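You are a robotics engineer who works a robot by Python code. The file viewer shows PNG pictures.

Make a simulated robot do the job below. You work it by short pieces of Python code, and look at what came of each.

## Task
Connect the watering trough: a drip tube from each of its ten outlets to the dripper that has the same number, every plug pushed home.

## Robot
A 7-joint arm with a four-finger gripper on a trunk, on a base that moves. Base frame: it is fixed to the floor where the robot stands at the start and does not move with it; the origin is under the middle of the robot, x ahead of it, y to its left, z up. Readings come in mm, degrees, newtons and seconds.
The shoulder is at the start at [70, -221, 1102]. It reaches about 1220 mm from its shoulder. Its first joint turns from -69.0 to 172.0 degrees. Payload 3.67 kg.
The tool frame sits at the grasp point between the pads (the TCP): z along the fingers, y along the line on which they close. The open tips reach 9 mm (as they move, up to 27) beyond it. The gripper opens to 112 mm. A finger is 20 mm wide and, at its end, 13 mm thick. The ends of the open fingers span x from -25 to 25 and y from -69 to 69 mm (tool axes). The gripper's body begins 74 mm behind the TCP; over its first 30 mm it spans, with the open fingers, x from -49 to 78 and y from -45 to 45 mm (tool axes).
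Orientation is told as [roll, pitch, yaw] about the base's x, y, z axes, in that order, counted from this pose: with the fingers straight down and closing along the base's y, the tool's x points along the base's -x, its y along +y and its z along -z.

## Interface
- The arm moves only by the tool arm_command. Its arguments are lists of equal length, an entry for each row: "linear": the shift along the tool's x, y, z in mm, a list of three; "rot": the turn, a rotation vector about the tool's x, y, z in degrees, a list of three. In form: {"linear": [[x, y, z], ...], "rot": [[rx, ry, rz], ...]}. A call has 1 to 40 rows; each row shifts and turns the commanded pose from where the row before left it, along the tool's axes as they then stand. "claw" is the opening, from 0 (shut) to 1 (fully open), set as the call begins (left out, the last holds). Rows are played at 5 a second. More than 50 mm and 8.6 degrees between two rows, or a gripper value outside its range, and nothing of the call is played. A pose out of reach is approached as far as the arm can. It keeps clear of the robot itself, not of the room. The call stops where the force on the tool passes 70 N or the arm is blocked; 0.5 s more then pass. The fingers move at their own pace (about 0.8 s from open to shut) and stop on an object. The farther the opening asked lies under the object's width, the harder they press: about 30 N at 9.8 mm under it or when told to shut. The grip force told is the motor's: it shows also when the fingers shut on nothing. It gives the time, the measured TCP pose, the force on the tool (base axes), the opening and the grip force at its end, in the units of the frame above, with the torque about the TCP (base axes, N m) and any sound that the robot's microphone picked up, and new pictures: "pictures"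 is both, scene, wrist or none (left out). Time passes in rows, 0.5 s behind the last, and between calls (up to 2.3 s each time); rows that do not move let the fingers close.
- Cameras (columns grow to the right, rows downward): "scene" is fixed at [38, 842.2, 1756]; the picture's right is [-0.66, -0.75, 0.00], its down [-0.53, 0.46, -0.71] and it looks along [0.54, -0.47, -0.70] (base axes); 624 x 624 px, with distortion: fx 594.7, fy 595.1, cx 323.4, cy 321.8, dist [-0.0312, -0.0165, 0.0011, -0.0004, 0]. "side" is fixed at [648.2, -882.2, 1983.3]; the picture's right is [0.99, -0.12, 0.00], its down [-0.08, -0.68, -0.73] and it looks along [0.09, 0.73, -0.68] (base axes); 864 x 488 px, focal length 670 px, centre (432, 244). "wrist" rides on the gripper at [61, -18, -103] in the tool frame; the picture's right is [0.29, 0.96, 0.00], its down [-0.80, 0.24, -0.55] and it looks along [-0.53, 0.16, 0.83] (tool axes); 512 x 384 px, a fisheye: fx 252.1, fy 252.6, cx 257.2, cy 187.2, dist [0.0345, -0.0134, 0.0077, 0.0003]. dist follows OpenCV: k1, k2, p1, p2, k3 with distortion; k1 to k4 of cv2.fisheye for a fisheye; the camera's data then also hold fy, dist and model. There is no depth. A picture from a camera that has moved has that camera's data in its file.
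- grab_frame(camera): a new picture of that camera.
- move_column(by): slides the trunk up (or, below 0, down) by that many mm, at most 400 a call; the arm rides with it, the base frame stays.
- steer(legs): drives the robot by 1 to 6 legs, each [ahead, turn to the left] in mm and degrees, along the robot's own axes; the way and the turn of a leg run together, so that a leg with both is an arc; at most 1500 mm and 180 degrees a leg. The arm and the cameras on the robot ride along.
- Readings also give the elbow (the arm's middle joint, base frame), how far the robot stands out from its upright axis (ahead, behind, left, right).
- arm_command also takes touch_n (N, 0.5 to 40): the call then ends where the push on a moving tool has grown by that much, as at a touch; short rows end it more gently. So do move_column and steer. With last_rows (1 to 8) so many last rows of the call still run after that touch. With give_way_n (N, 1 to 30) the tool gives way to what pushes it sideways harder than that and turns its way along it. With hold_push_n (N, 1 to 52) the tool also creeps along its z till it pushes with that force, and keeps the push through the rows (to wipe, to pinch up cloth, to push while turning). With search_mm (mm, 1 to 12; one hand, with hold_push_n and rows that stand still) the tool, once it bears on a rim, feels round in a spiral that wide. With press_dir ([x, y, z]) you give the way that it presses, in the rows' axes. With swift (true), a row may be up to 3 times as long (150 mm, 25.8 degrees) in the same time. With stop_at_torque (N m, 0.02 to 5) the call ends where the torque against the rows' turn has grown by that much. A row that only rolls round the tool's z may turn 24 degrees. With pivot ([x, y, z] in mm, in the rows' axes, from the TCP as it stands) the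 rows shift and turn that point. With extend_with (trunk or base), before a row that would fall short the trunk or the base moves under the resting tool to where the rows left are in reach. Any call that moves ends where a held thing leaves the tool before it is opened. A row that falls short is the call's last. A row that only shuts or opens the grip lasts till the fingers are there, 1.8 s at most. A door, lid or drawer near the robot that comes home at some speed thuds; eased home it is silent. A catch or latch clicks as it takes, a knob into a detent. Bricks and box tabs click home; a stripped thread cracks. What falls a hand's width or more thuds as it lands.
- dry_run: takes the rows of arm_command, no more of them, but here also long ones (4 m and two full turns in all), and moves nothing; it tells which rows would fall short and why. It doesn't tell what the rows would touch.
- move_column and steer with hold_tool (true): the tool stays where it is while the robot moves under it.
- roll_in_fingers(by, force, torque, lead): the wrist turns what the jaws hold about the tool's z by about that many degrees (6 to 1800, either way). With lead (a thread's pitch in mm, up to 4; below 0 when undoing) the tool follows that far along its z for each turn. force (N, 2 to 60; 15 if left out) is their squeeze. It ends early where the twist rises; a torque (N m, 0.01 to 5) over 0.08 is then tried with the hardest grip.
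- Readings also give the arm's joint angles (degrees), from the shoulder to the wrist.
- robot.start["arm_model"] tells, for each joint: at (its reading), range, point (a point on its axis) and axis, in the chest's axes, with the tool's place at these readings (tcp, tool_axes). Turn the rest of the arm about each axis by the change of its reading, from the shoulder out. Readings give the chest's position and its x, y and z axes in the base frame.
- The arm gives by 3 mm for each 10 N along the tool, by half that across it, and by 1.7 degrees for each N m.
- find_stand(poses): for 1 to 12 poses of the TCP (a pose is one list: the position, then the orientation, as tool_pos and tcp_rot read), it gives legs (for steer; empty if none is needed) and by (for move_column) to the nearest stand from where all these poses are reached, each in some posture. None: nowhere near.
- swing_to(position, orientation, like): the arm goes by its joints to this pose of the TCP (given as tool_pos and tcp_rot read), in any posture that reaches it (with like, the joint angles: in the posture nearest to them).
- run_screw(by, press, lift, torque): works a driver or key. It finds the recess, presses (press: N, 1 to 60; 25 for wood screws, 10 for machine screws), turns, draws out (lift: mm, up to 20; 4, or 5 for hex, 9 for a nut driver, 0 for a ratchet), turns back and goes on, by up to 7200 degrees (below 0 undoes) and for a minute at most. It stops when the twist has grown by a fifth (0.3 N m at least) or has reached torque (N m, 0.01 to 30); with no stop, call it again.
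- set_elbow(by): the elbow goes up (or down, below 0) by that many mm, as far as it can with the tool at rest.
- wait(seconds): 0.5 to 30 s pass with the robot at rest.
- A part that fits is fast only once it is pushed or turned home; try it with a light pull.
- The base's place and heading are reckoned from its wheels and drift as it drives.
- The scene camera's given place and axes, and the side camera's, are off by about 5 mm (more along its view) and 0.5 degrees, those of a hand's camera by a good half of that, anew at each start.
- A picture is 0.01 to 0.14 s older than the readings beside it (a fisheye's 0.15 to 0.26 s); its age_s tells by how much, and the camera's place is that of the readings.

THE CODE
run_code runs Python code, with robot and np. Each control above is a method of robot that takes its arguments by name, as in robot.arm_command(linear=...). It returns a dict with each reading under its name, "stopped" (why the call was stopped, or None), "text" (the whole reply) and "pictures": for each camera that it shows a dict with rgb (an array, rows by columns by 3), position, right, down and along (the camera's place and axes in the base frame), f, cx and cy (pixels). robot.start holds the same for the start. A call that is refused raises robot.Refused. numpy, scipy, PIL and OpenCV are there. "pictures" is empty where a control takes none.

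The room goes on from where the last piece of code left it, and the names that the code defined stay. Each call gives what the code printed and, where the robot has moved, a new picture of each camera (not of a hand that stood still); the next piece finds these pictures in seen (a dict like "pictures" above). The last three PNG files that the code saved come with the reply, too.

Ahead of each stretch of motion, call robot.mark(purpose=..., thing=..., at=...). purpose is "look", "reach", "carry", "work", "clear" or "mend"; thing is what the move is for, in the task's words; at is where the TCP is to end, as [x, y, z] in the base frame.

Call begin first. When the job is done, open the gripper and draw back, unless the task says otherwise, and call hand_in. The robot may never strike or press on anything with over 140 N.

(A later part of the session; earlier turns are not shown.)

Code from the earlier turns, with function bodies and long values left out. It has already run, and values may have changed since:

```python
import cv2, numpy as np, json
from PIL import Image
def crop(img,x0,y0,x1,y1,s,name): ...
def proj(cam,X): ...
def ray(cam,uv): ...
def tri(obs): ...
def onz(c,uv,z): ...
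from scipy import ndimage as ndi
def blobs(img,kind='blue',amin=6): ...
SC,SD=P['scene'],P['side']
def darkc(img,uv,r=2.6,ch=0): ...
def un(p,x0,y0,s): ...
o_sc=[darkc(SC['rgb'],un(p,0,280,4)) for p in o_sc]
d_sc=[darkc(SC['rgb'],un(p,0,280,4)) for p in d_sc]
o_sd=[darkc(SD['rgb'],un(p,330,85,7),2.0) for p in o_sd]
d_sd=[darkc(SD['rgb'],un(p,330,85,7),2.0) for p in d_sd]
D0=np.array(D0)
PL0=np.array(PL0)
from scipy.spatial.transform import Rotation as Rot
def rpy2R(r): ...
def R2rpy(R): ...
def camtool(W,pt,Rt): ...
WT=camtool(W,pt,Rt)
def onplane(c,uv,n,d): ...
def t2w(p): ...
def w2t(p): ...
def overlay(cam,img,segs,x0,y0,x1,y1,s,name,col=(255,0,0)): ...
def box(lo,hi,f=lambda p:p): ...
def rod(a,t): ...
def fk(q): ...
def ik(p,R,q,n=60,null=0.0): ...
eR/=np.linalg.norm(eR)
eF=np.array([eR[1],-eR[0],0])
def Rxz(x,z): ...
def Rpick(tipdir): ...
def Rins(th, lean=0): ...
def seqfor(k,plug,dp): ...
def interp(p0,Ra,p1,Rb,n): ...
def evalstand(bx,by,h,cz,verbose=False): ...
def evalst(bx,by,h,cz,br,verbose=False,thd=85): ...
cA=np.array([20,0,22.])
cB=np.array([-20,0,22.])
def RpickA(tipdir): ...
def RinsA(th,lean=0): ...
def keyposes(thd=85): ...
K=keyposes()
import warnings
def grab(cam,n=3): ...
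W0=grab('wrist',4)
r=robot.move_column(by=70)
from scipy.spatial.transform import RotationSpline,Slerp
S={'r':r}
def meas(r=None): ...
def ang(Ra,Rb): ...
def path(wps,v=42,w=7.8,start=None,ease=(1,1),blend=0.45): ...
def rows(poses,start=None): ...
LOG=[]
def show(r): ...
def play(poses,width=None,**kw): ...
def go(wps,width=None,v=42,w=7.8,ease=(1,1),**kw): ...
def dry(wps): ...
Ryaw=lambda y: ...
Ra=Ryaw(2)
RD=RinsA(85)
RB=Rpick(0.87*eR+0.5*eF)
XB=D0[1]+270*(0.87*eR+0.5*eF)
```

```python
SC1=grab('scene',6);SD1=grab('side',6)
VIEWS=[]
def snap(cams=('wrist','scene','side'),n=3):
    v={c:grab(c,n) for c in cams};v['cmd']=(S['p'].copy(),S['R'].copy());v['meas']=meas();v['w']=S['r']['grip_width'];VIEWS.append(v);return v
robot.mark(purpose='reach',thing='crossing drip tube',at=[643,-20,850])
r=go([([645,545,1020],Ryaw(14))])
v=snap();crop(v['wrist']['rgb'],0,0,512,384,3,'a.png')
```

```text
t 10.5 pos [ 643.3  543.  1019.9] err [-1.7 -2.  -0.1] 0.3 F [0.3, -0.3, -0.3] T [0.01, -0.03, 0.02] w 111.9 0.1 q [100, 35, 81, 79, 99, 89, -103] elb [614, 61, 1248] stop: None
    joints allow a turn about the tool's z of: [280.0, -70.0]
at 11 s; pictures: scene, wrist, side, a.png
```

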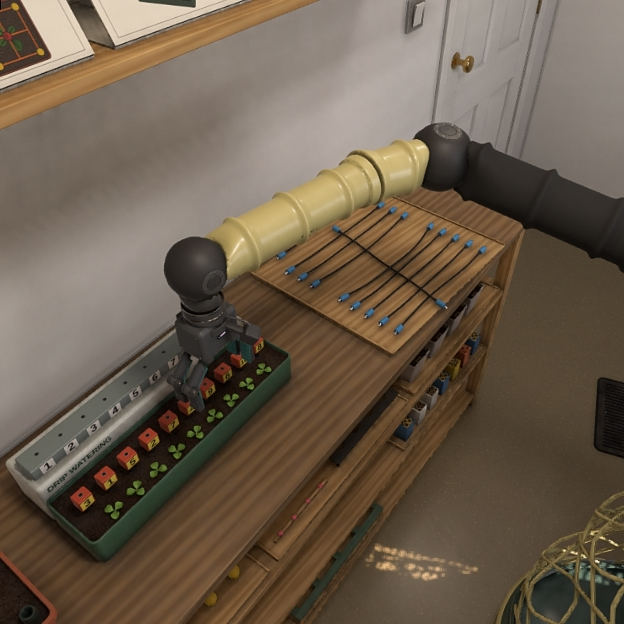

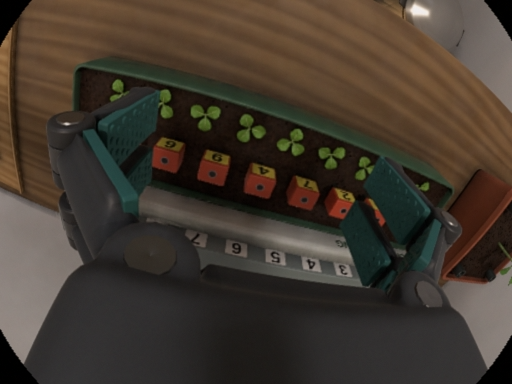

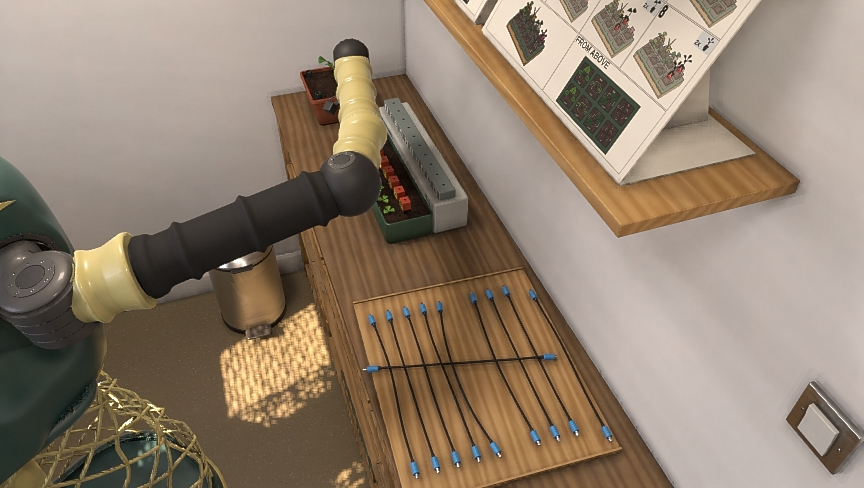

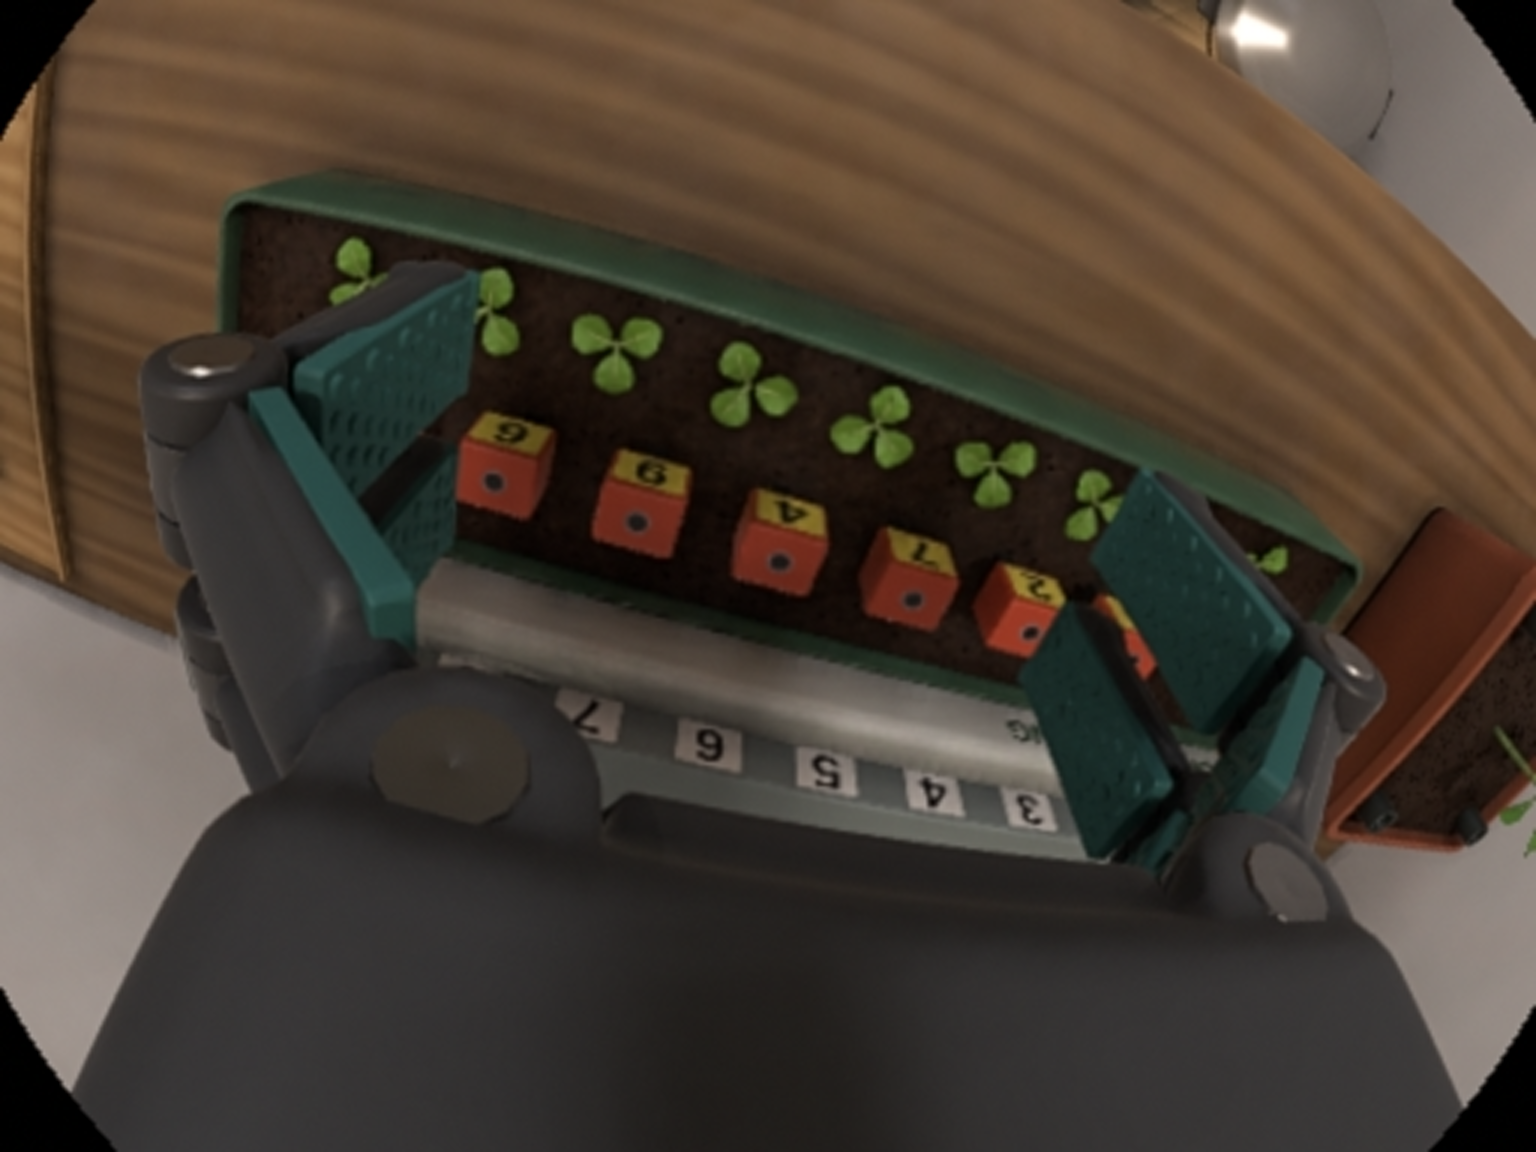

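```python
r=go([([655,200,950],Ryaw(7))],width=60)
v=snap();crop(v['wrist']['rgb'],0,0,512,384,3,'a.png')
r=go([([645,-20,895],Ryaw(0))],width=28)
v=snap();crop(v['wrist']['rgb'],0,0,512,384,3,'b.png')
crop(v['side']['rgb'],300,200,460,400,6,'c.png')
```

```text
t 13.0 pos [654.2 198.6 950.3] err [-0.8 -1.4  0.3] 0.3 F [-0.4, 0.6, 0.4] T [0.01, -0.02, -0.01] w 59.7 0.1 q [102, 74, 76, 115, 92, 86, -99] elb [602, -281, 1200] stop: None
    joints allow a turn about the tool's z of: [270.0, -70.0]
t 14.9 pos [642.4 -20.9 894. ] err [-2.6 -0.9 -1. ] 0.3 F [0.2, -0.2, 0.8] T [-0.02, 0.01, 0.0] w 27.6 0.0 q [101, 100, 73, 125, 85, 86, -107] elb [468, -469, 1155] stop: None
    joints allow a turn about the tool's z of: [270.0, -60.0]
at 15 s; pictures: scene, wrist, side, a.png, b.png, c.png
```

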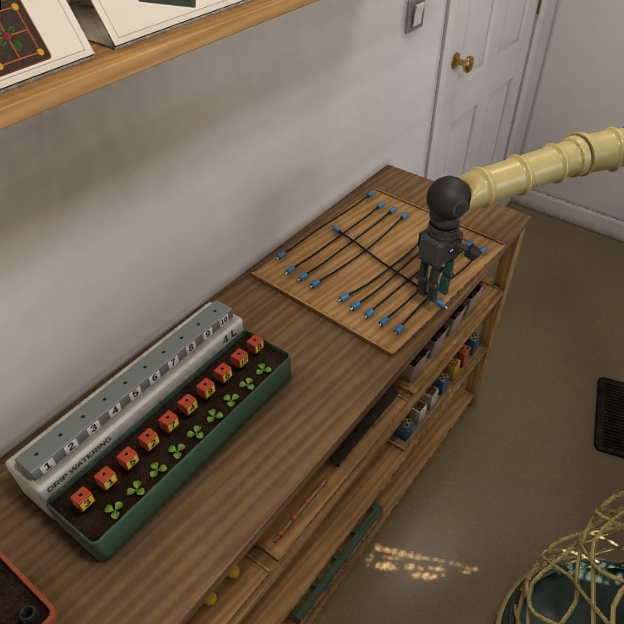

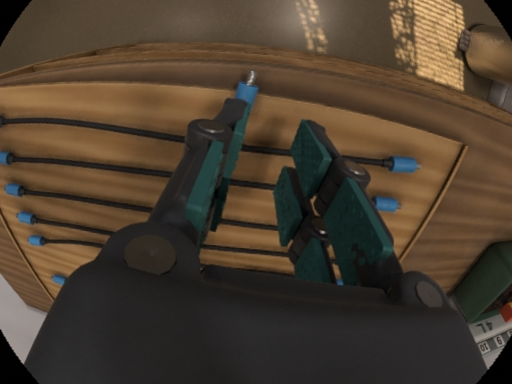

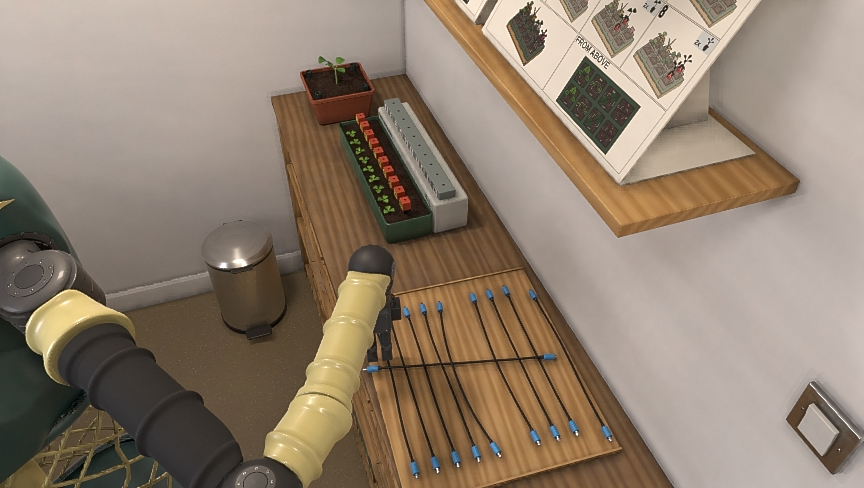

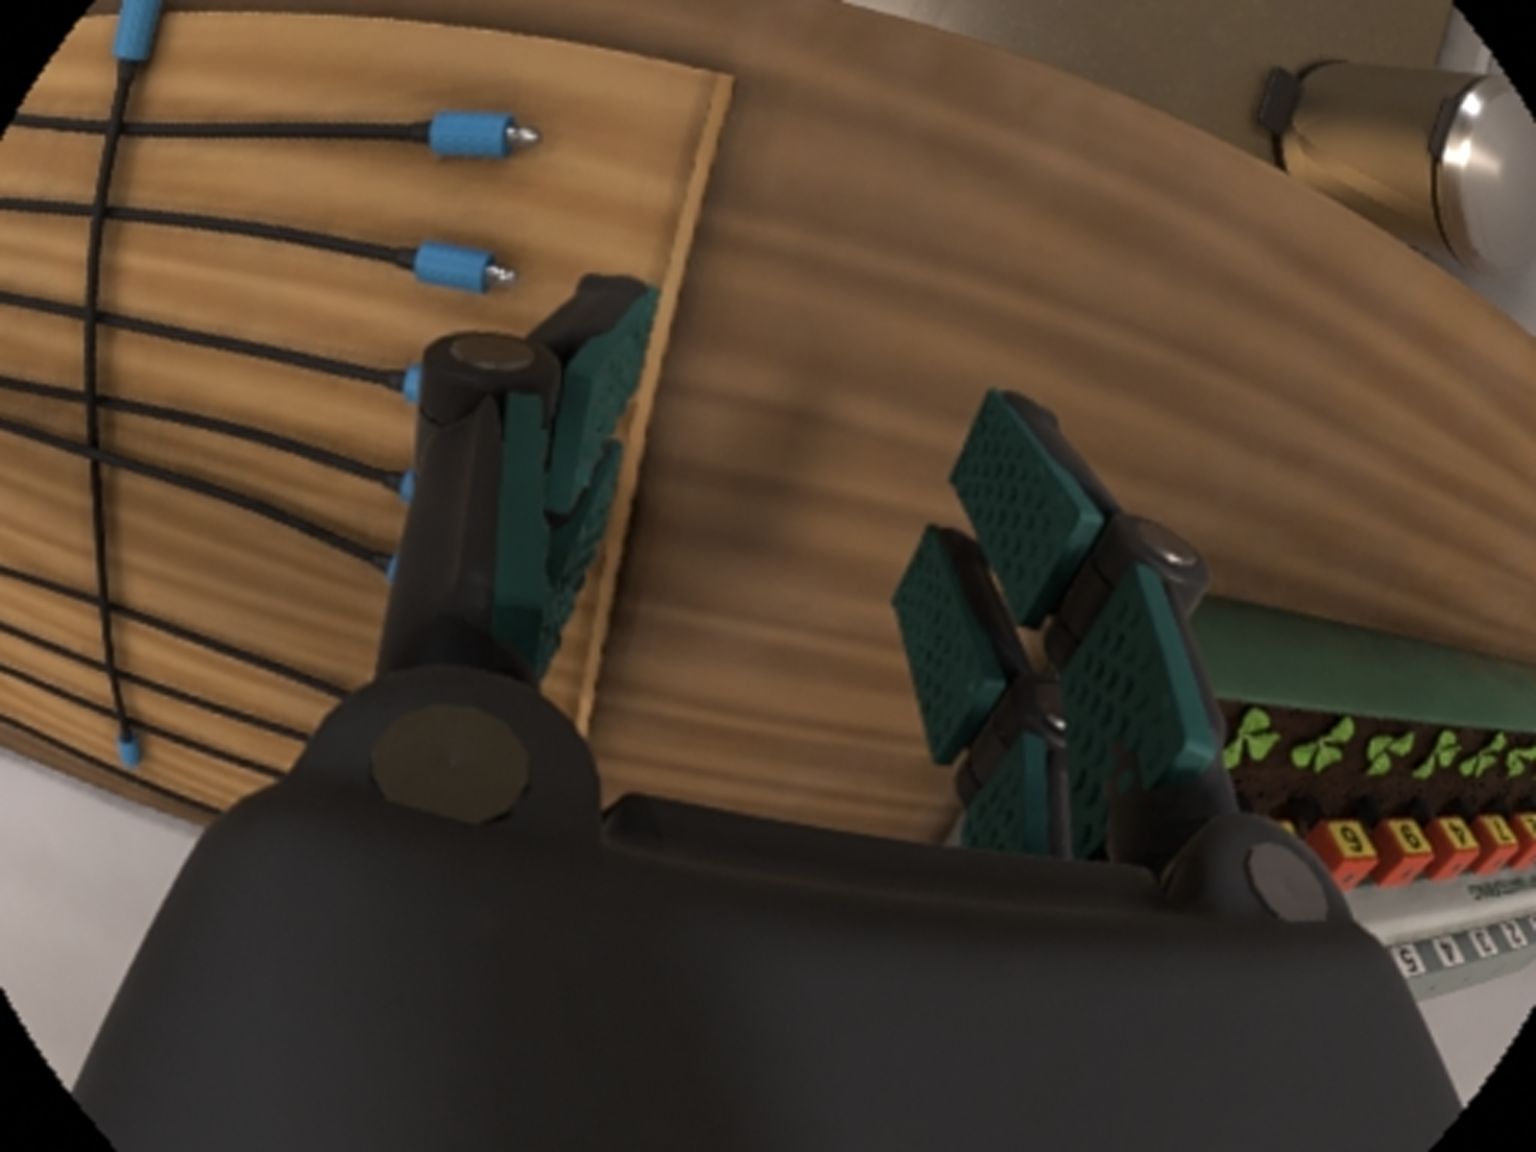

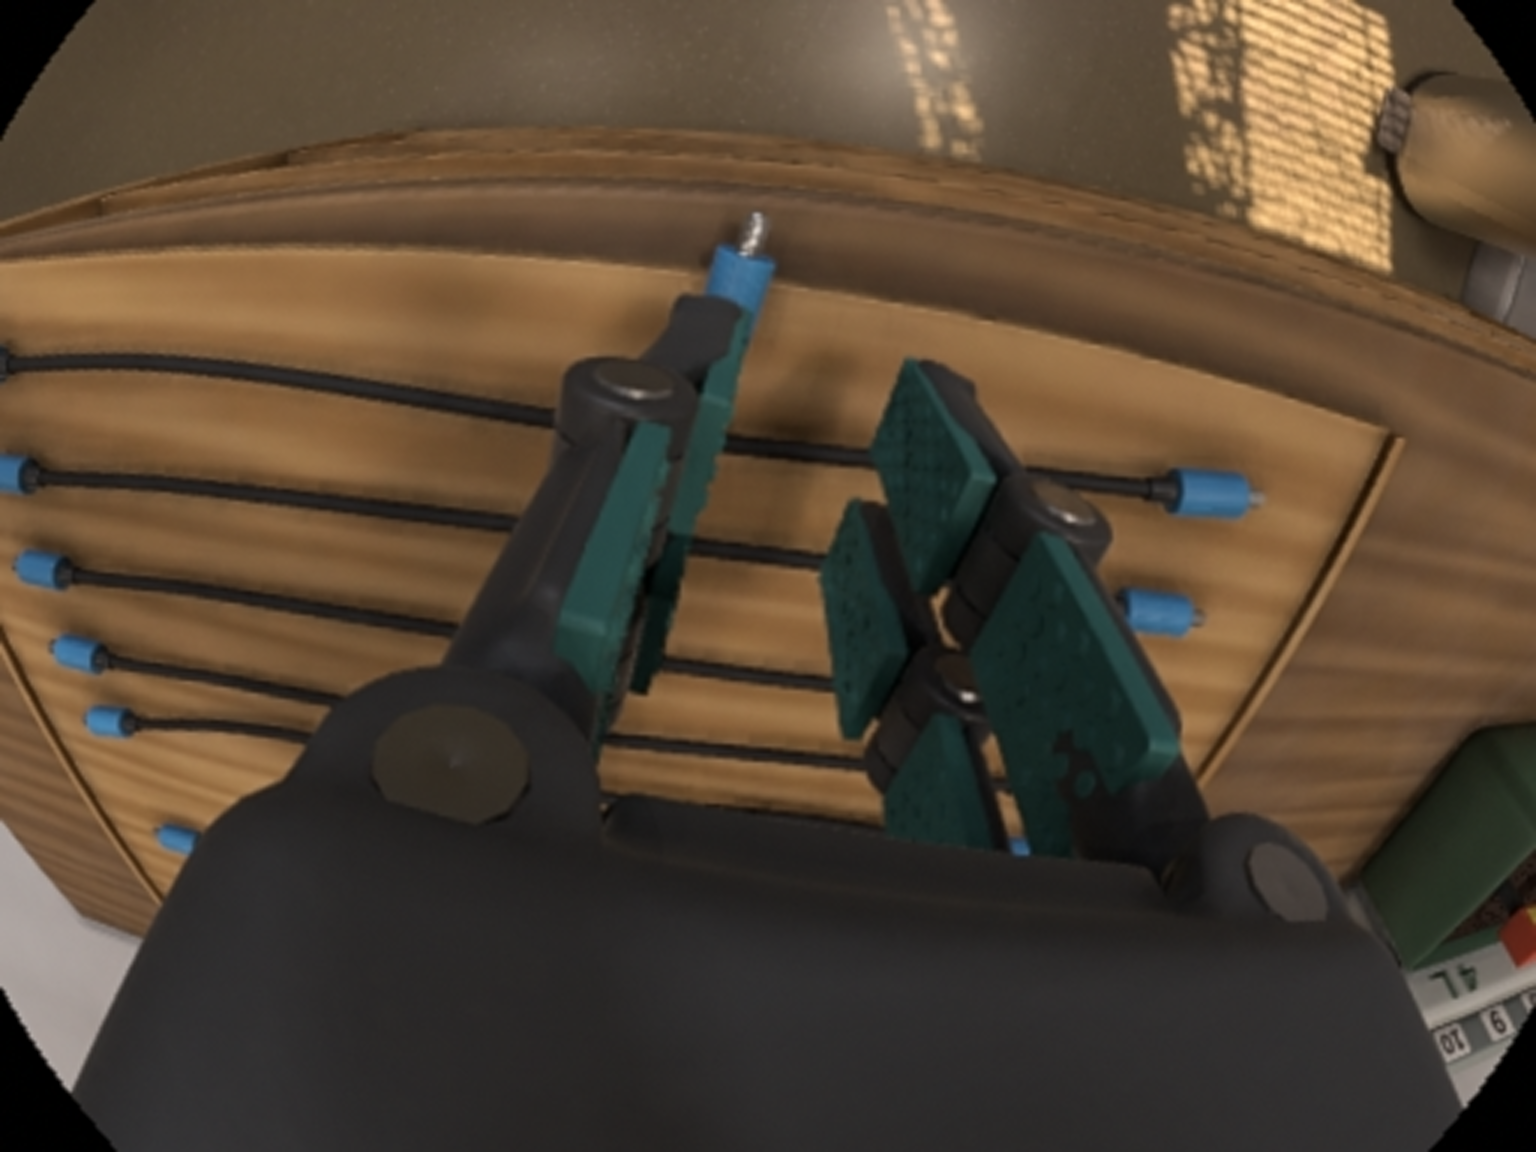

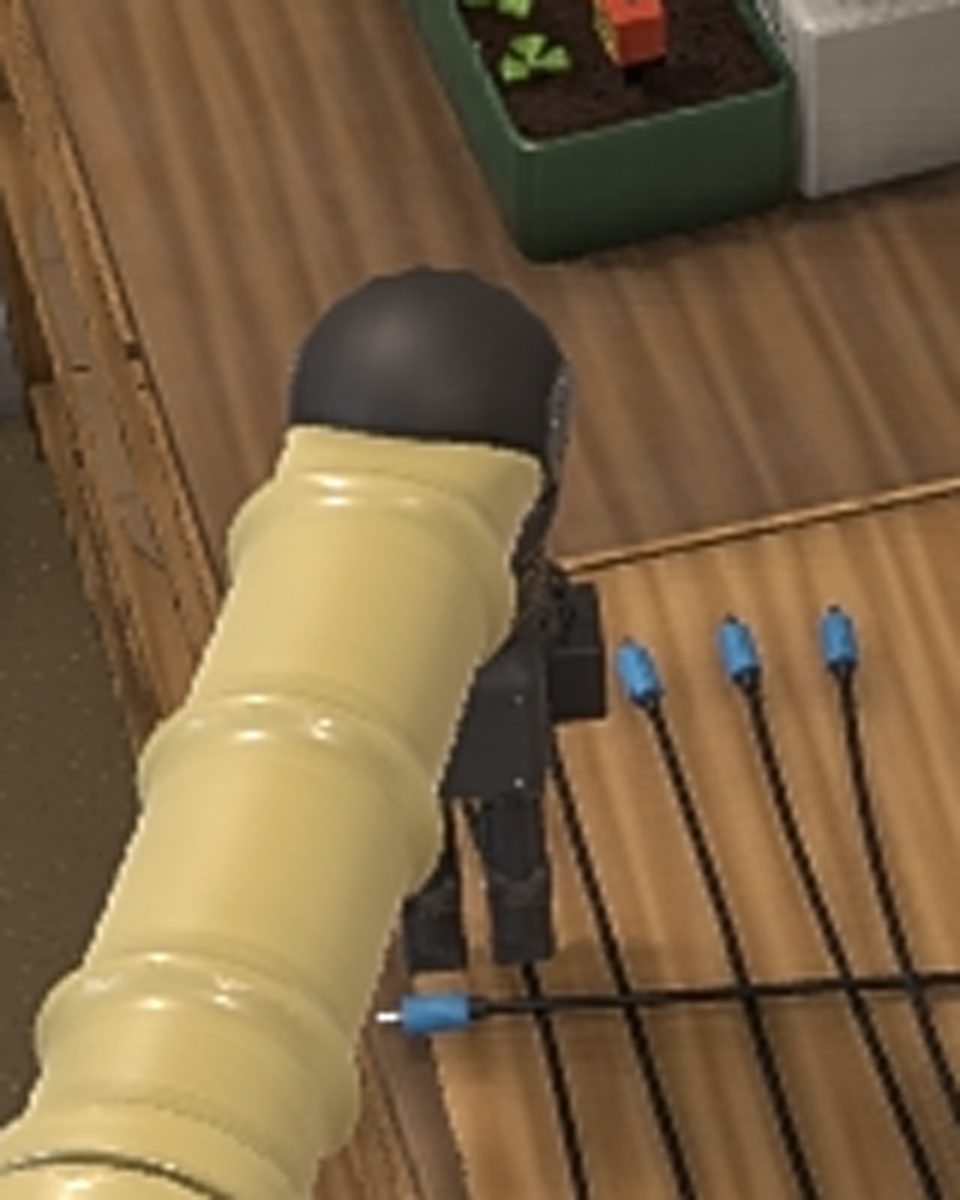

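```python
def tiles(items,name,half=16,s=12,cols=4,gain=1.6):
    T=[]
    for img,(u,v) in items:
        u,v=int(round(u)),int(round(v))
        pad=np.pad(img,((half,half),(half,half),(0,0)))
        a=pad[v:v+2*half,u:u+2*half].astype(float)*gain
        a=cv2.resize(np.clip(a,0,255).astype(np.uint8),None,fx=s,fy=s,interpolation=cv2.INTER_CUBIC).copy()
        for k in range(0,2*half):
            X=u-half+k;Y=v-half+k
            if X%5==0: cv2.line(a,(int((k+.5)*s),0),(int((k+.5)*s),8),(255,255,0),1);cv2.putText(a,str(X),(int((k+.5)*s)-12,20),0,0.38,(255,255,0),1)
            if Y%5==0: cv2.line(a,(0,int((k+.5)*s)),(8,int((k+.5)*s)),(255,255,0),1);cv2.putText(a,str(Y),(9,int((k+.5)*s)+4),0,0.38,(255,255,0),1)
        for k in range(2*half):
            for m in range(2*half):
                if (u-half+k)%5==0 and (v-half+m)%5==0: cv2.circle(a,(int((k+.5)*s),int((m+.5)*s)),1,(255,0,0),-1)
        a[:,-1]=255;a[-1]=255;T.append(a)
    while len(T)%cols:T.append(np.zeros_like(T[0]))
    Image.fromarray(np.vstack([np.hstack(T[i:i+cols]) for i in range(0,len(T),cols)])).save(name)
w0=W0['rgb'];w1=VIEWS[0]['wrist']['rgb'];w2=VIEWS[1]['wrist']['rgb'];w3=VIEWS[2]['wrist']['rgb']
tiles([(w0,(381,158)),(w0,(365,185)),(w0,(355,201)),(w0,(341,225)),(w0,(159,92)),(w0,(156,128)),(w0,(152,150)),(w0,(150,178))],'a.png')
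tiles([(w2,(331,131)),(w2,(317,160)),(w2,(310,176)),(w2,(298,200)),(w2,(218,96)),(w2,(211,128)),(w2,(206,148)),(w2,(200,178))],'b.png')
tiles([(w3,(302,120)),(w3,(290,150)),(w3,(284,168)),(w3,(274,191)),(w3,(250,104)),(w3,(250,82)),(w3,(402,164)),(w2,(160,45))],'c.png')
```

```text
at 15 s; pictures: a.png, b.png, c.png
```

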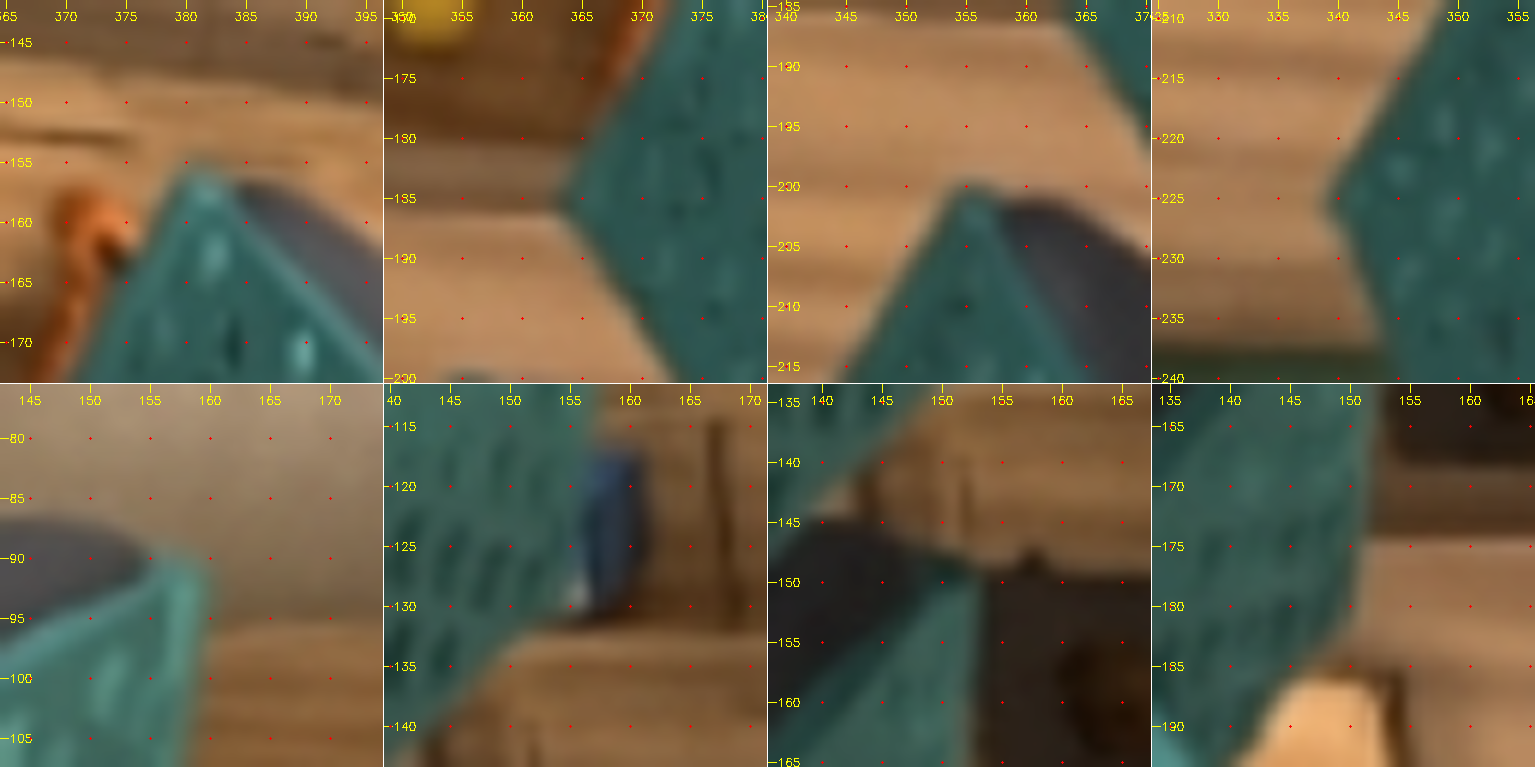

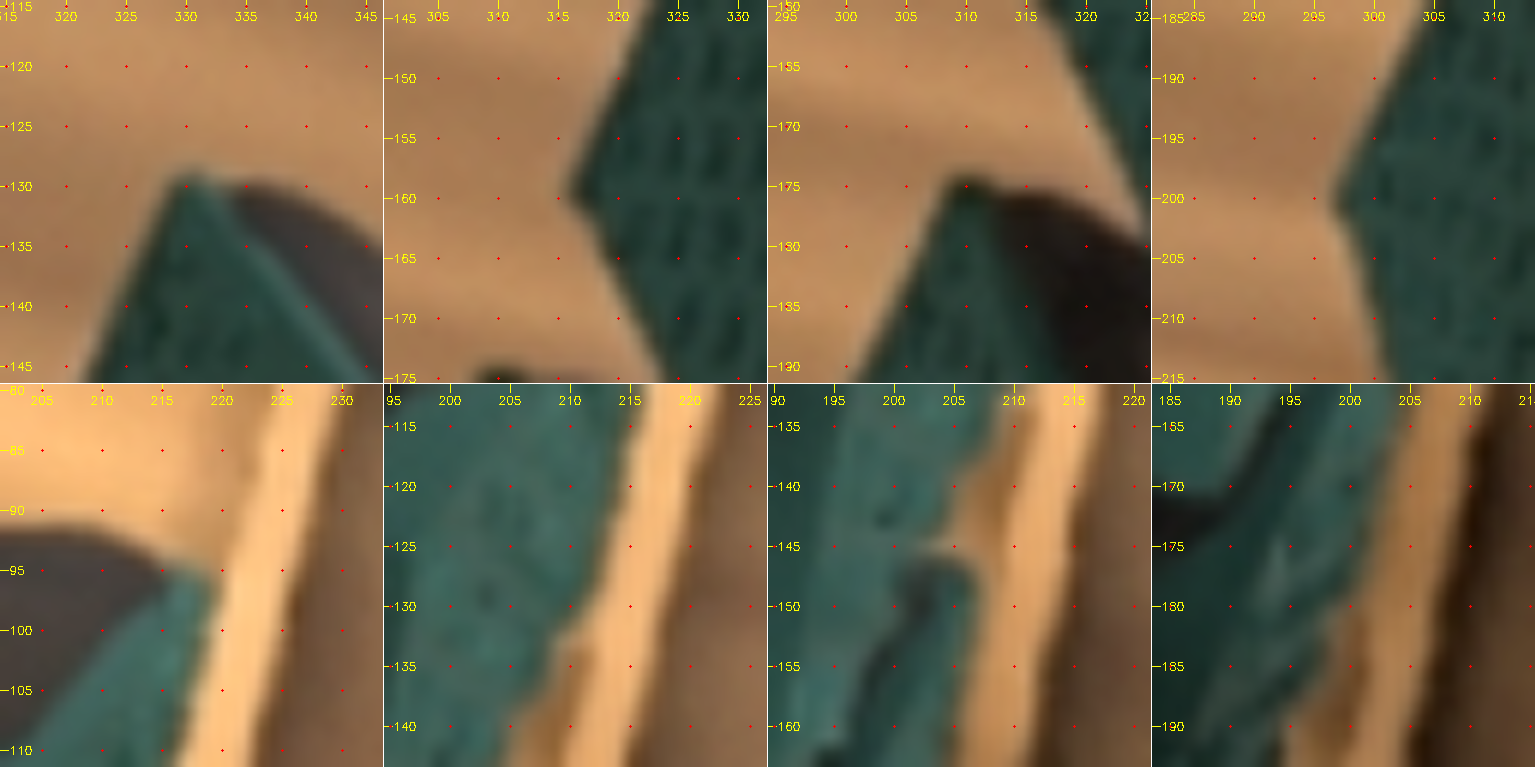

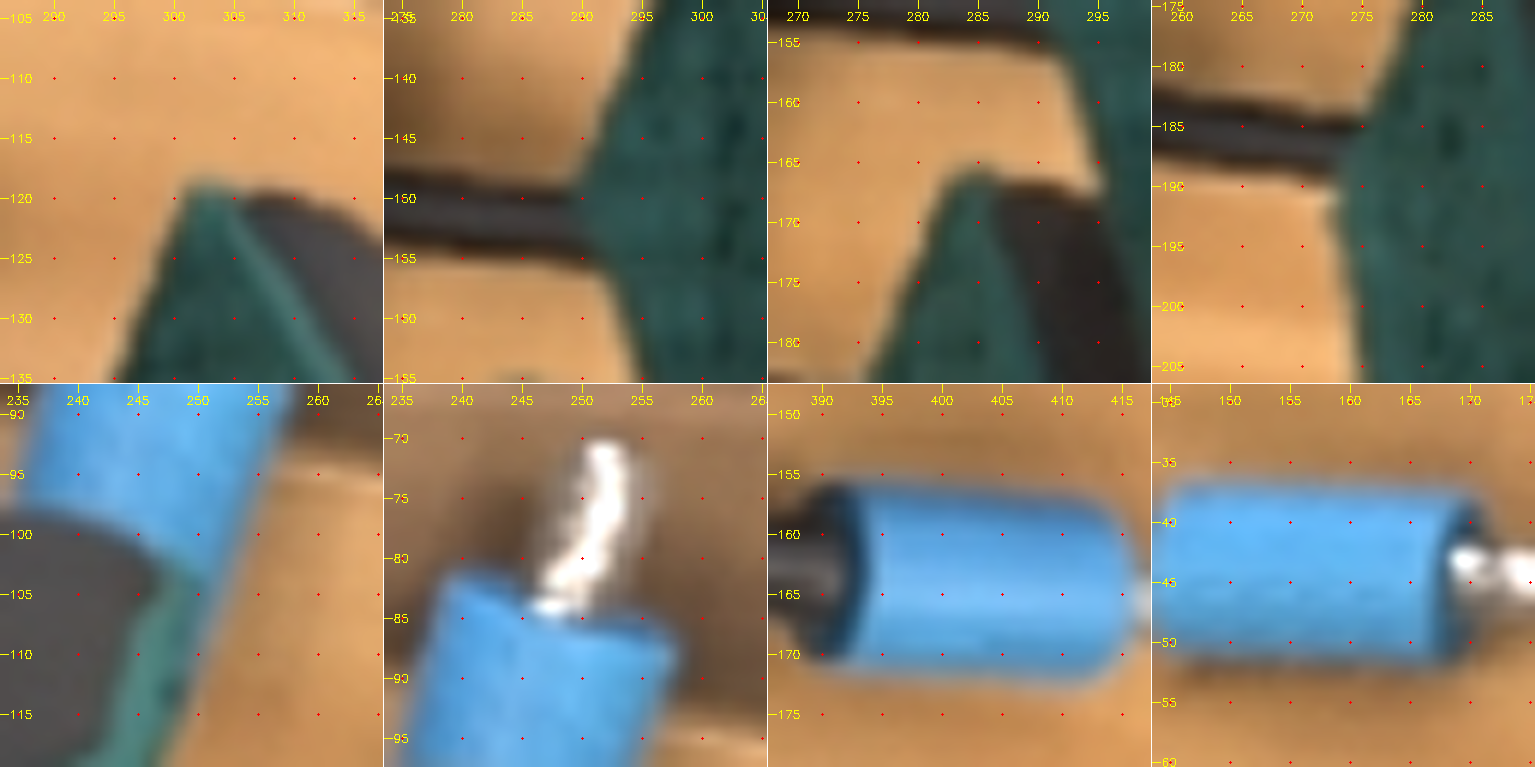

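```python
from scipy.optimize import least_squares
def bluemask(img,s=4):
    a=cv2.resize(img.astype(np.float32),None,fx=s,fy=s,interpolation=cv2.INTER_CUBIC)
    R_,G_,B_=a[...,0],a[...,1],a[...,2]
    return (B_-R_>14)&(B_>G_*1.02)&(B_>62)
def blobs(img,amin=6,s=4):
    m=bluemask(img,s);l,n=ndi.label(m);o=[]
    for i,sl in enumerate(ndi.find_objects(l)):
        ys,xs=np.nonzero(l[sl]==i+1)
        if len(xs)>=amin*s*s:o.append(((xs.mean()+sl[1].start+.5)/s-.5,(ys.mean()+sl[0].start+.5)/s-.5,len(xs)/s/s))
    return np.array(o)
def basis(d):
    d=d/np.linalg.norm(d);u=np.cross(d,[0,0,1.]) if abs(d[2])<.9 else np.cross(d,[1.,0,0]);u/=np.linalg.norm(u);return d,u,np.cross(d,u)
PR,PLn=6.0,22.0
def sidepoly(cam,c,d,r=None,L=None):
    r=r or PR;L=L or PLn
    d,u,v=basis(d);e=cam['position']-c;eu,ev=e@u,e@v;a0=np.arctan2(ev,eu);h=np.arccos(min(1,r/np.hypot(eu,ev)))
    t=a0+np.linspace(-h,h,9);ring=r*(np.outer(np.cos(t),u)+np.outer(np.sin(t),v))
    return proj(cam,np.r_[c+ring+d*L/2,c+ring[::-1]-d*L/2])
def polyc(p):
    x,y=p[:,0],p[:,1];x1,y1=np.roll(x,-1),np.roll(y,-1);cr=x*y1-x1*y;A=cr.sum()/2
    return np.array([((x+x1)*cr).sum(),((y+y1)*cr).sum()])/(6*A),abs(A)
def adj(cam,d):
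    c=dict(cam);Rm=Rot.from_rotvec(np.radians(d[3:6])).as_matrix();c['position']=cam['position']+d[:3]
    M=np.c_[cam['right'],cam['down'],cam['along']];U,_,Vt=np.linalg.svd(M);M=Rm@U@Vt
    c['right'],c['down'],c['along']=M.T;return c
WN=dict(WT);WN['position']=np.array([60.8,-18,-103.2])
Ms=[];Ps_=[]
for v in VIEWS:
    c=camtool(v['wrist'],*v['meas']);Ms.append(np.c_[c['right'],c['down'],c['along']]);Ps_.append(c['position'])
print(np.array(Ps_),WT['position']);M=np.mean(Ms,0);WN['right'],WN['down'],WN['along']=M.T;WN['position']=np.mean(Ps_,0)
def wcam(Wt,p,R):
    c=dict(Wt);c['position']=p+R@Wt['position']
    for k in('right','down','along'):c[k]=R@Wt[k]
    return c
o_sc=[darkc(SC1['rgb'],p) for p in o_sc];d_sc=[darkc(SC1['rgb'],p) for p in d_sc]
o_sd=[darkc(SD1['rgb'],p,2.0) for p in o_sd];d_sd=[darkc(SD1['rgb'],p,2.0) for p in d_sd]
def darkw(img,uv,r=4.5):
    g=img.astype(float).mean(-1) ;u,v=uv
    for it in range(4):
        ys,xs=np.mgrid[int(v)-8:int(v)+10,int(u)-8:int(u)+10];d=np.hypot(xs-u,ys-v);p=g[ys,xs]
        bg=np.median(p[(d>r-0.5)&(d<r+1)]);w=np.clip(bg*0.8-p,0,None)*(d<r)
        u,v=(w*xs).sum()/w.sum(),(w*ys).sum()/w.sum()
    return np.array([u,v])
holeobs=[(0,'D',k,darkw(w1,un(p,0,0,3))) for k,p in [(7,(493,482)),(6,(637,522)),(5,(779,562)),(4,(913,599)),(3,(1031,633))]]
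bs=blobs(SC1['rgb']);bd=blobs(SD1['rgb'])
def near(b,uv):
    i=np.argmin(np.hypot(*(b[:,:2]-uv).T));return b[i]
plsc=[near(bs,proj(SC,X)) for X in PL0];plsd=[near(bd,proj(SD,X)) for X in PL0]
PD0=np.array([[-0.1,1,0]]*9+[[0.15,-1,0]]*9+[[1,-0.04,0],[-1,0.04,0]],float)
b2=blobs(w2,15);b3=blobs(w3,15);print(b2,b3)
plobs=[(1,0,near(b2,un((470,135),0,0,3))),(1,1,near(b2,un((452,268),0,0,3))),(1,18,near(b2,un((130,752),0,0,3))),
       (2,0,near(b3,un((1212,495),0,0,3))),(2,1,near(b3,un((1160,612),0,0,3))),(2,11,near(b3,un((40,570),0,0,3))),(2,12,near(b3,un((76,654),0,0,3))),(2,13,near(b3,un((106,720),0,0,3)))]
padobs=[(0,25,1,(379.6,155.4)),(0,5,1,(363,185.4)),(0,-5,1,(354,199.6)),(0,-25,1,(338.8,225.6)),(0,25,-1,(160,90)),(0,5,-1,(156,129.5)),(0,-5,-1,(153.3,149)),(0,-25,-1,(150.3,182)),
        (1,25,1,(328.9,129)),(1,5,1,(315.7,159.6)),(1,-5,1,(308.6,174)),(1,-25,1,(296.5,200.5)),(1,25,-1,(219.5,95)),(1,-5,-1,(207,146.5)),
        (2,25,1,(301.3,118.3)),(2,5,1,(289,150)),(2,-5,1,(282.7,165.6)),(2,-25,1,(272.3,192)),(2,25,-1,(251,103.5))]
padw=[111.9,59.7,27.6]
def trough(t):
    x,y,yaw,zD,zO,gap,pitch,sh=t;e=np.array([np.sin(np.radians(yaw)),-np.cos(np.radians(yaw)),0]);f=np.array([e[1],-e[0],0])
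    k=(np.arange(10)-4.5)[:,None]*pitch
    return np.array([x,y,zD])+k*e,np.array([x,y,zO])+(k+sh)*e-gap*f,e,f
def unpack(x):
    return x[0:6],x[6:12],x[12:18],x[18:26],x[26:66].reshape(20,2),x[66],x[67:70],x[70:73],x[73:].reshape(-1,6)
def vcam(Wt,i,dv):
    p,R=VIEWS[i]['meas'];return wcam(Wt,p+dv[i][:3],Rot.from_rotvec(np.radians(dv[i][3:])).as_matrix()@R)
def resid(x,parts=False):
    dw,dsc,dsd,t,pxy,pz,zt,dwid,dv=unpack(x);Wt=adj(WN,dw);sc=adj(SC1,dsc);sd=adj(SD1,dsd);D,O,e,f=trough(t);o={}
    o['prior']=np.r_[dw/np.r_[2,2,2,.3,.3,.3],dsc/np.r_[7,7,7,.6,.6,.7],dsd/np.r_[7,7,7,.6,.6,.7],(dv/np.r_[.5,.5,.5,.08,.08,.08]).ravel(),(t[6]-46)/.1,t[7]/.3,(zt[0]-9)/.6,dwid/0.6]
    o['hsc']=((proj(sc,np.r_[D,O])-np.r_[d_sc,o_sc])/.2).ravel();o['hsd']=((proj(sd,np.r_[D,O])-np.r_[d_sd,o_sd])/.2).ravel()
    o['hw']=np.concatenate([(proj(vcam(Wt,i,dv),(D if ty=='D' else O)[k])-uv)/.4 for i,ty,k,uv in holeobs])
    PP=np.c_[pxy,np.full(20,pz)]
    o['psc']=np.concatenate([(polyc(sidepoly(sc,PP[k],PD0[k]))[0]-plsc[k][:2])/.35 for k in range(20)])
    o['psd']=np.concatenate([(polyc(sidepoly(sd,PP[k],PD0[k]))[0]-plsd[k][:2])/.35 for k in range(20)])
    o['pw']=np.concatenate([(polyc(sidepoly(vcam(Wt,i,dv),PP[k],PD0[k]))[0]-b[:2])/.5 for i,k,b in plobs])
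    o['pad']=np.concatenate([(proj(Wt,[xx,sg*(padw[j]/2+dwid[j]),zt[j]])-uv)/.7 for j,xx,sg,uv in padobs])
    return o if parts else np.concatenate(list(o.values()))
x0=np.r_[np.zeros(18),D0.mean(0)[:2],13,922,942,103,46,0,PL0[:,:2].ravel(),829,9,22,26,0,0,0,np.zeros(6*len(VIEWS))]
sol=least_squares(resid,x0,loss='soft_l1');x=sol.x
np.set_printoptions(precision=2)
for k,vv in resid(x,True).items():print(k,np.sqrt((vv**2).mean()).round(2),vv if k in('pad','pw','hw') else '')
for n,vv in zip('dw dsc dsd trough pxy pz zt dwid dv'.split(),unpack(x)):print(n,vv if n!='pxy' else vv.T)
cov=np.linalg.inv(sol.jac.T@sol.jac);print(np.sqrt(np.diag(cov))[[0,1,2,3,4,5,18,19,20,21,22,23,26,27,66,67,68,69]])
```

```text
[[  60.1  -16.7 -102.9]
 [  61.8  -18.4 -101.6]
 [  59.7  -16.7 -103.5]] [  60.5  -18.  -103.3]
[[ 44.6   9.1 235.7]
 [156.2  44.  365.2]
 [150.2  88.2 329.1]
 [137.  127.3  64.5]
 [135.4 161.6  41.1]
 [130.2 188.8  20.4]
 [ 42.7 250.4  46.5]] [[246.2  92.8 375.7]
 [  3.1 157.1  86.1]
 [403.8 164.2 341.2]
 [ 12.2 188.9 138.6]
 [385.6 203.8 294. ]
 [ 24.8 217.1 137.8]
 [ 34.9 240.  109.9]
 [ 58.9 279.2  91.5]
 [339.6 282.   34.4]]
prior 0.83 
hsc 0.18 
hsd 0.33 
hw 0.3 [-0.04  0.46  0.12 -0.47  0.36  0.2   0.19  0.03 -0.34 -0.39]
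psc 0.37 
psd 0.62 
pw 0.57 [-0.39 -0.32  0.03  0.01  1.38  1.34  0.01  0.59 -0.13  0.1  -0.07 -0.05 -0.35 -0.19  0.03 -0.87]
pad 0.64 [ 0.13 -0.4  -0.79  0.69  0.21  0.52 -0.46 -0.27  0.51  0.8  -1.38  1.16 -0.23 -0.84  0.38 -1.63  0.87 -0.9  -0.21 -0.06  0.47 -0.04  0.08 -0.29  0.2   0.39
  0.59  0.73  0.11 -0.36 -0.44  0.53  0.09 -0.41 -0.65  0.81 -0.21 -1.06]
dw [-3.23 -3.57  1.21 -0.11  0.23 -0.04]
dsc [17.63 -5.01 -2.8  -0.37 -0.11 -0.8 ]
dsd [-11.25 -13.81  -2.39   0.     0.03  -0.85]
trough [698.08 600.46  12.28 924.81 944.64 102.32  45.93   0.04]
pxy [[ 633.08  672.85  712.64  751.36  789.65  870.62  910.25  949.68 1010.04  687.16  726.67  765.98  805.68  843.66  924.26  964.16 1003.42 1063.38  997.95
   625.08]
 [  95.12  101.44  106.79  112.63  112.8   130.15  135.63  141.91  121.11 -274.01 -268.17 -262.63 -256.6  -253.18 -238.75 -233.84 -227.8  -247.92  -58.71
   -38.44]]
pz 832.9017714353874
zt [ 8.87 25.01 26.83]
dwid [0.21 0.45 0.15]
dv [[-0.13  0.2  -0.1  -0.    0.01  0.02]
 [ 0.08  0.04  0.12 -0.01 -0.01  0.09]
 [ 0.04 -0.18  0.01  0.02  0.01 -0.12]]
[0.56 0.52 0.93 0.19 0.25 0.13 0.82 0.8  0.09 1.09 1.12 0.28 0.65 0.71 1.1  0.6  0.85 0.94]
at 15 s; pictures: none, as the robot has not moved
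```

```python
def setcal(x):
    global WC,SCc,SDc,DH,OH,eR,eF,PP,PZ,DV
    dw,dsc,dsd,t,pxy,pz,zt,dwid,dv=unpack(x);WC=adj(WN,dw);SCc=adj(SC1,dsc);SDc=adj(SD1,dsd);DH,OH,eR,eF=trough(t);PP=np.c_[pxy,np.full(20,pz)];PZ=pz;DV=dv
setcal(x)
TIP=10.
def plugsegs(c,d,r=None,L=None):
    r=r or PR;L=L or PLn
    d,u,v=basis(np.array(d,float));t=np.linspace(0,2*np.pi,17);ring=np.outer(np.cos(t),u)+np.outer(np.sin(t),v)
    return [c+r*ring+d*L/2,c+r*ring-d*L/2,np.array([c+d*L/2,c+d*(L/2+TIP)])]
def draw(cam,img,lines,ctr,half,s,gain=1.4,col=(255,0,0)):
    u,v=int(round(ctr[0])),int(round(ctr[1]));pad=np.pad(img,((400,400),(400,400),(0,0)))
    u=int(np.clip(u,-100,img.shape[1]+100));v=int(np.clip(v,-100,img.shape[0]+100))
    a=np.clip(pad[400+v-half:400+v+half,400+u-half:400+u+half]*float(gain),0,255).astype(np.uint8)
    a=cv2.resize(a,None,fx=s,fy=s,interpolation=cv2.INTER_CUBIC).copy()
    for l in lines:
        pts=(np.atleast_2d(proj(cam,l))-[u-half,v-half]+.5)*s-.5
        cv2.polylines(a,[(pts*16).astype(np.int32)],False,col,1,cv2.LINE_AA,4)
    return a
def save(ims,name): Image.fromarray(np.hstack(ims)).save(name)
def dirv(az,el=0): return np.array([np.cos(np.radians(az))*np.cos(np.radians(el)),np.sin(np.radians(az))*np.cos(np.radians(el)),np.sin(np.radians(el))])
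def contour(img,uv,s=4,rad=30):
    m=bluemask(img,s);l,n=ndi.label(m);ys,xs=np.nonzero(m);U=(xs+.5)/s-.5;V=(ys+.5)/s-.5
    i=np.argmin(np.hypot(U-uv[0],V-uv[1]))
    if np.hypot(U[i]-uv[0],V[i]-uv[1])>rad:return None
    mm=ndi.binary_fill_holes(l==l[ys[i],xs[i]]).astype(np.uint8)
    c=max(cv2.findContours(mm,cv2.RETR_EXTERNAL,cv2.CHAIN_APPROX_NONE)[0],key=len)[:,0,:]
    return (c[::3]+.5)/s-.5
def sdist(poly,pts):
    a=poly;b=np.roll(poly,-1,0);ab=b-a;ap=pts[:,None]-a;t=np.clip((ap*ab).sum(-1)/np.maximum((ab*ab).sum(-1),1e-9),0,1)
    dd=np.linalg.norm(ap-t[...,None]*ab,axis=-1).min(1)
    cond=((a[:,1]>pts[:,1:2])!=(b[:,1]>pts[:,1:2]))&(pts[:,0:1]<a[:,0]+(pts[:,1:2]-a[:,1])*ab[:,0]/np.where(ab[:,1]==0,1e-9,ab[:,1]))
    return np.where(cond.sum(1)%2==1,-dd,dd)
c2=vcam(WC,1,DV);c3=vcam(WC,2,DV)
for k in (0,1):
    obs=[(c,contour(im,proj(c,PP[k]))) for c,im in((c2,w2),(c3,w3))]
    f=lambda p:np.concatenate([sdist(sidepoly(c,p[:3],dirv(p[3],p[6]),p[4],p[5]),ct) for c,ct in obs])
    s_=least_squares(f,np.r_[PP[k],95,6,22,0],loss='soft_l1',f_scale=.4);print(s_.x,PP[k],np.abs(s_.fun).mean())
    if k==0:p=s_.x;save([draw(c,im,plugsegs(p[:3],dirv(p[3],p[6]),p[4],p[5]),proj(c,p[:3]),30,10) for c,im in((c2,w2),(c3,w3))],'a.png')
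d19=PP[19]-PP[18];print(np.degrees(np.arctan2(d19[1],d19[0])))
save([draw(c3,w3,plugsegs(PP[19],d19),proj(c3,PP[19]),30,10),draw(c2,w2,plugsegs(PP[19],d19),proj(c2,PP[19])+[0,15],30,10)],'b.png')
print('tube1 crossing',onz(c2,un((117,128),0,0,3),PZ-3),onz(c3,un((730,445),0,0,3),PZ-4),onz(c3,un((550,415),0,0,3),PZ-4))
print('tray edge',onz(c3,un((775,283),0,0,3),PZ-6),onz(c3,un((700,270),0,0,3),PZ-6))
```

```text
[633.07  95.19 833.1  103.91   5.99  23.3   -1.39] [633.08  95.12 832.9 ] 0.190661117752422
[672.81 101.45 832.99  98.1    5.94  23.56   0.82] [672.85 101.44 832.9 ] 0.2162017996893092
176.88841128666905
tube1 crossing [661.32 -41.97 829.9 ] [660.95 -28.85 828.9 ] [664.96 -73.03 828.9 ]
tray edge [620.46 -29.78 826.9 ] [622.2  -46.57 826.9 ]
at 15 s; pictures: a.png, b.png
```

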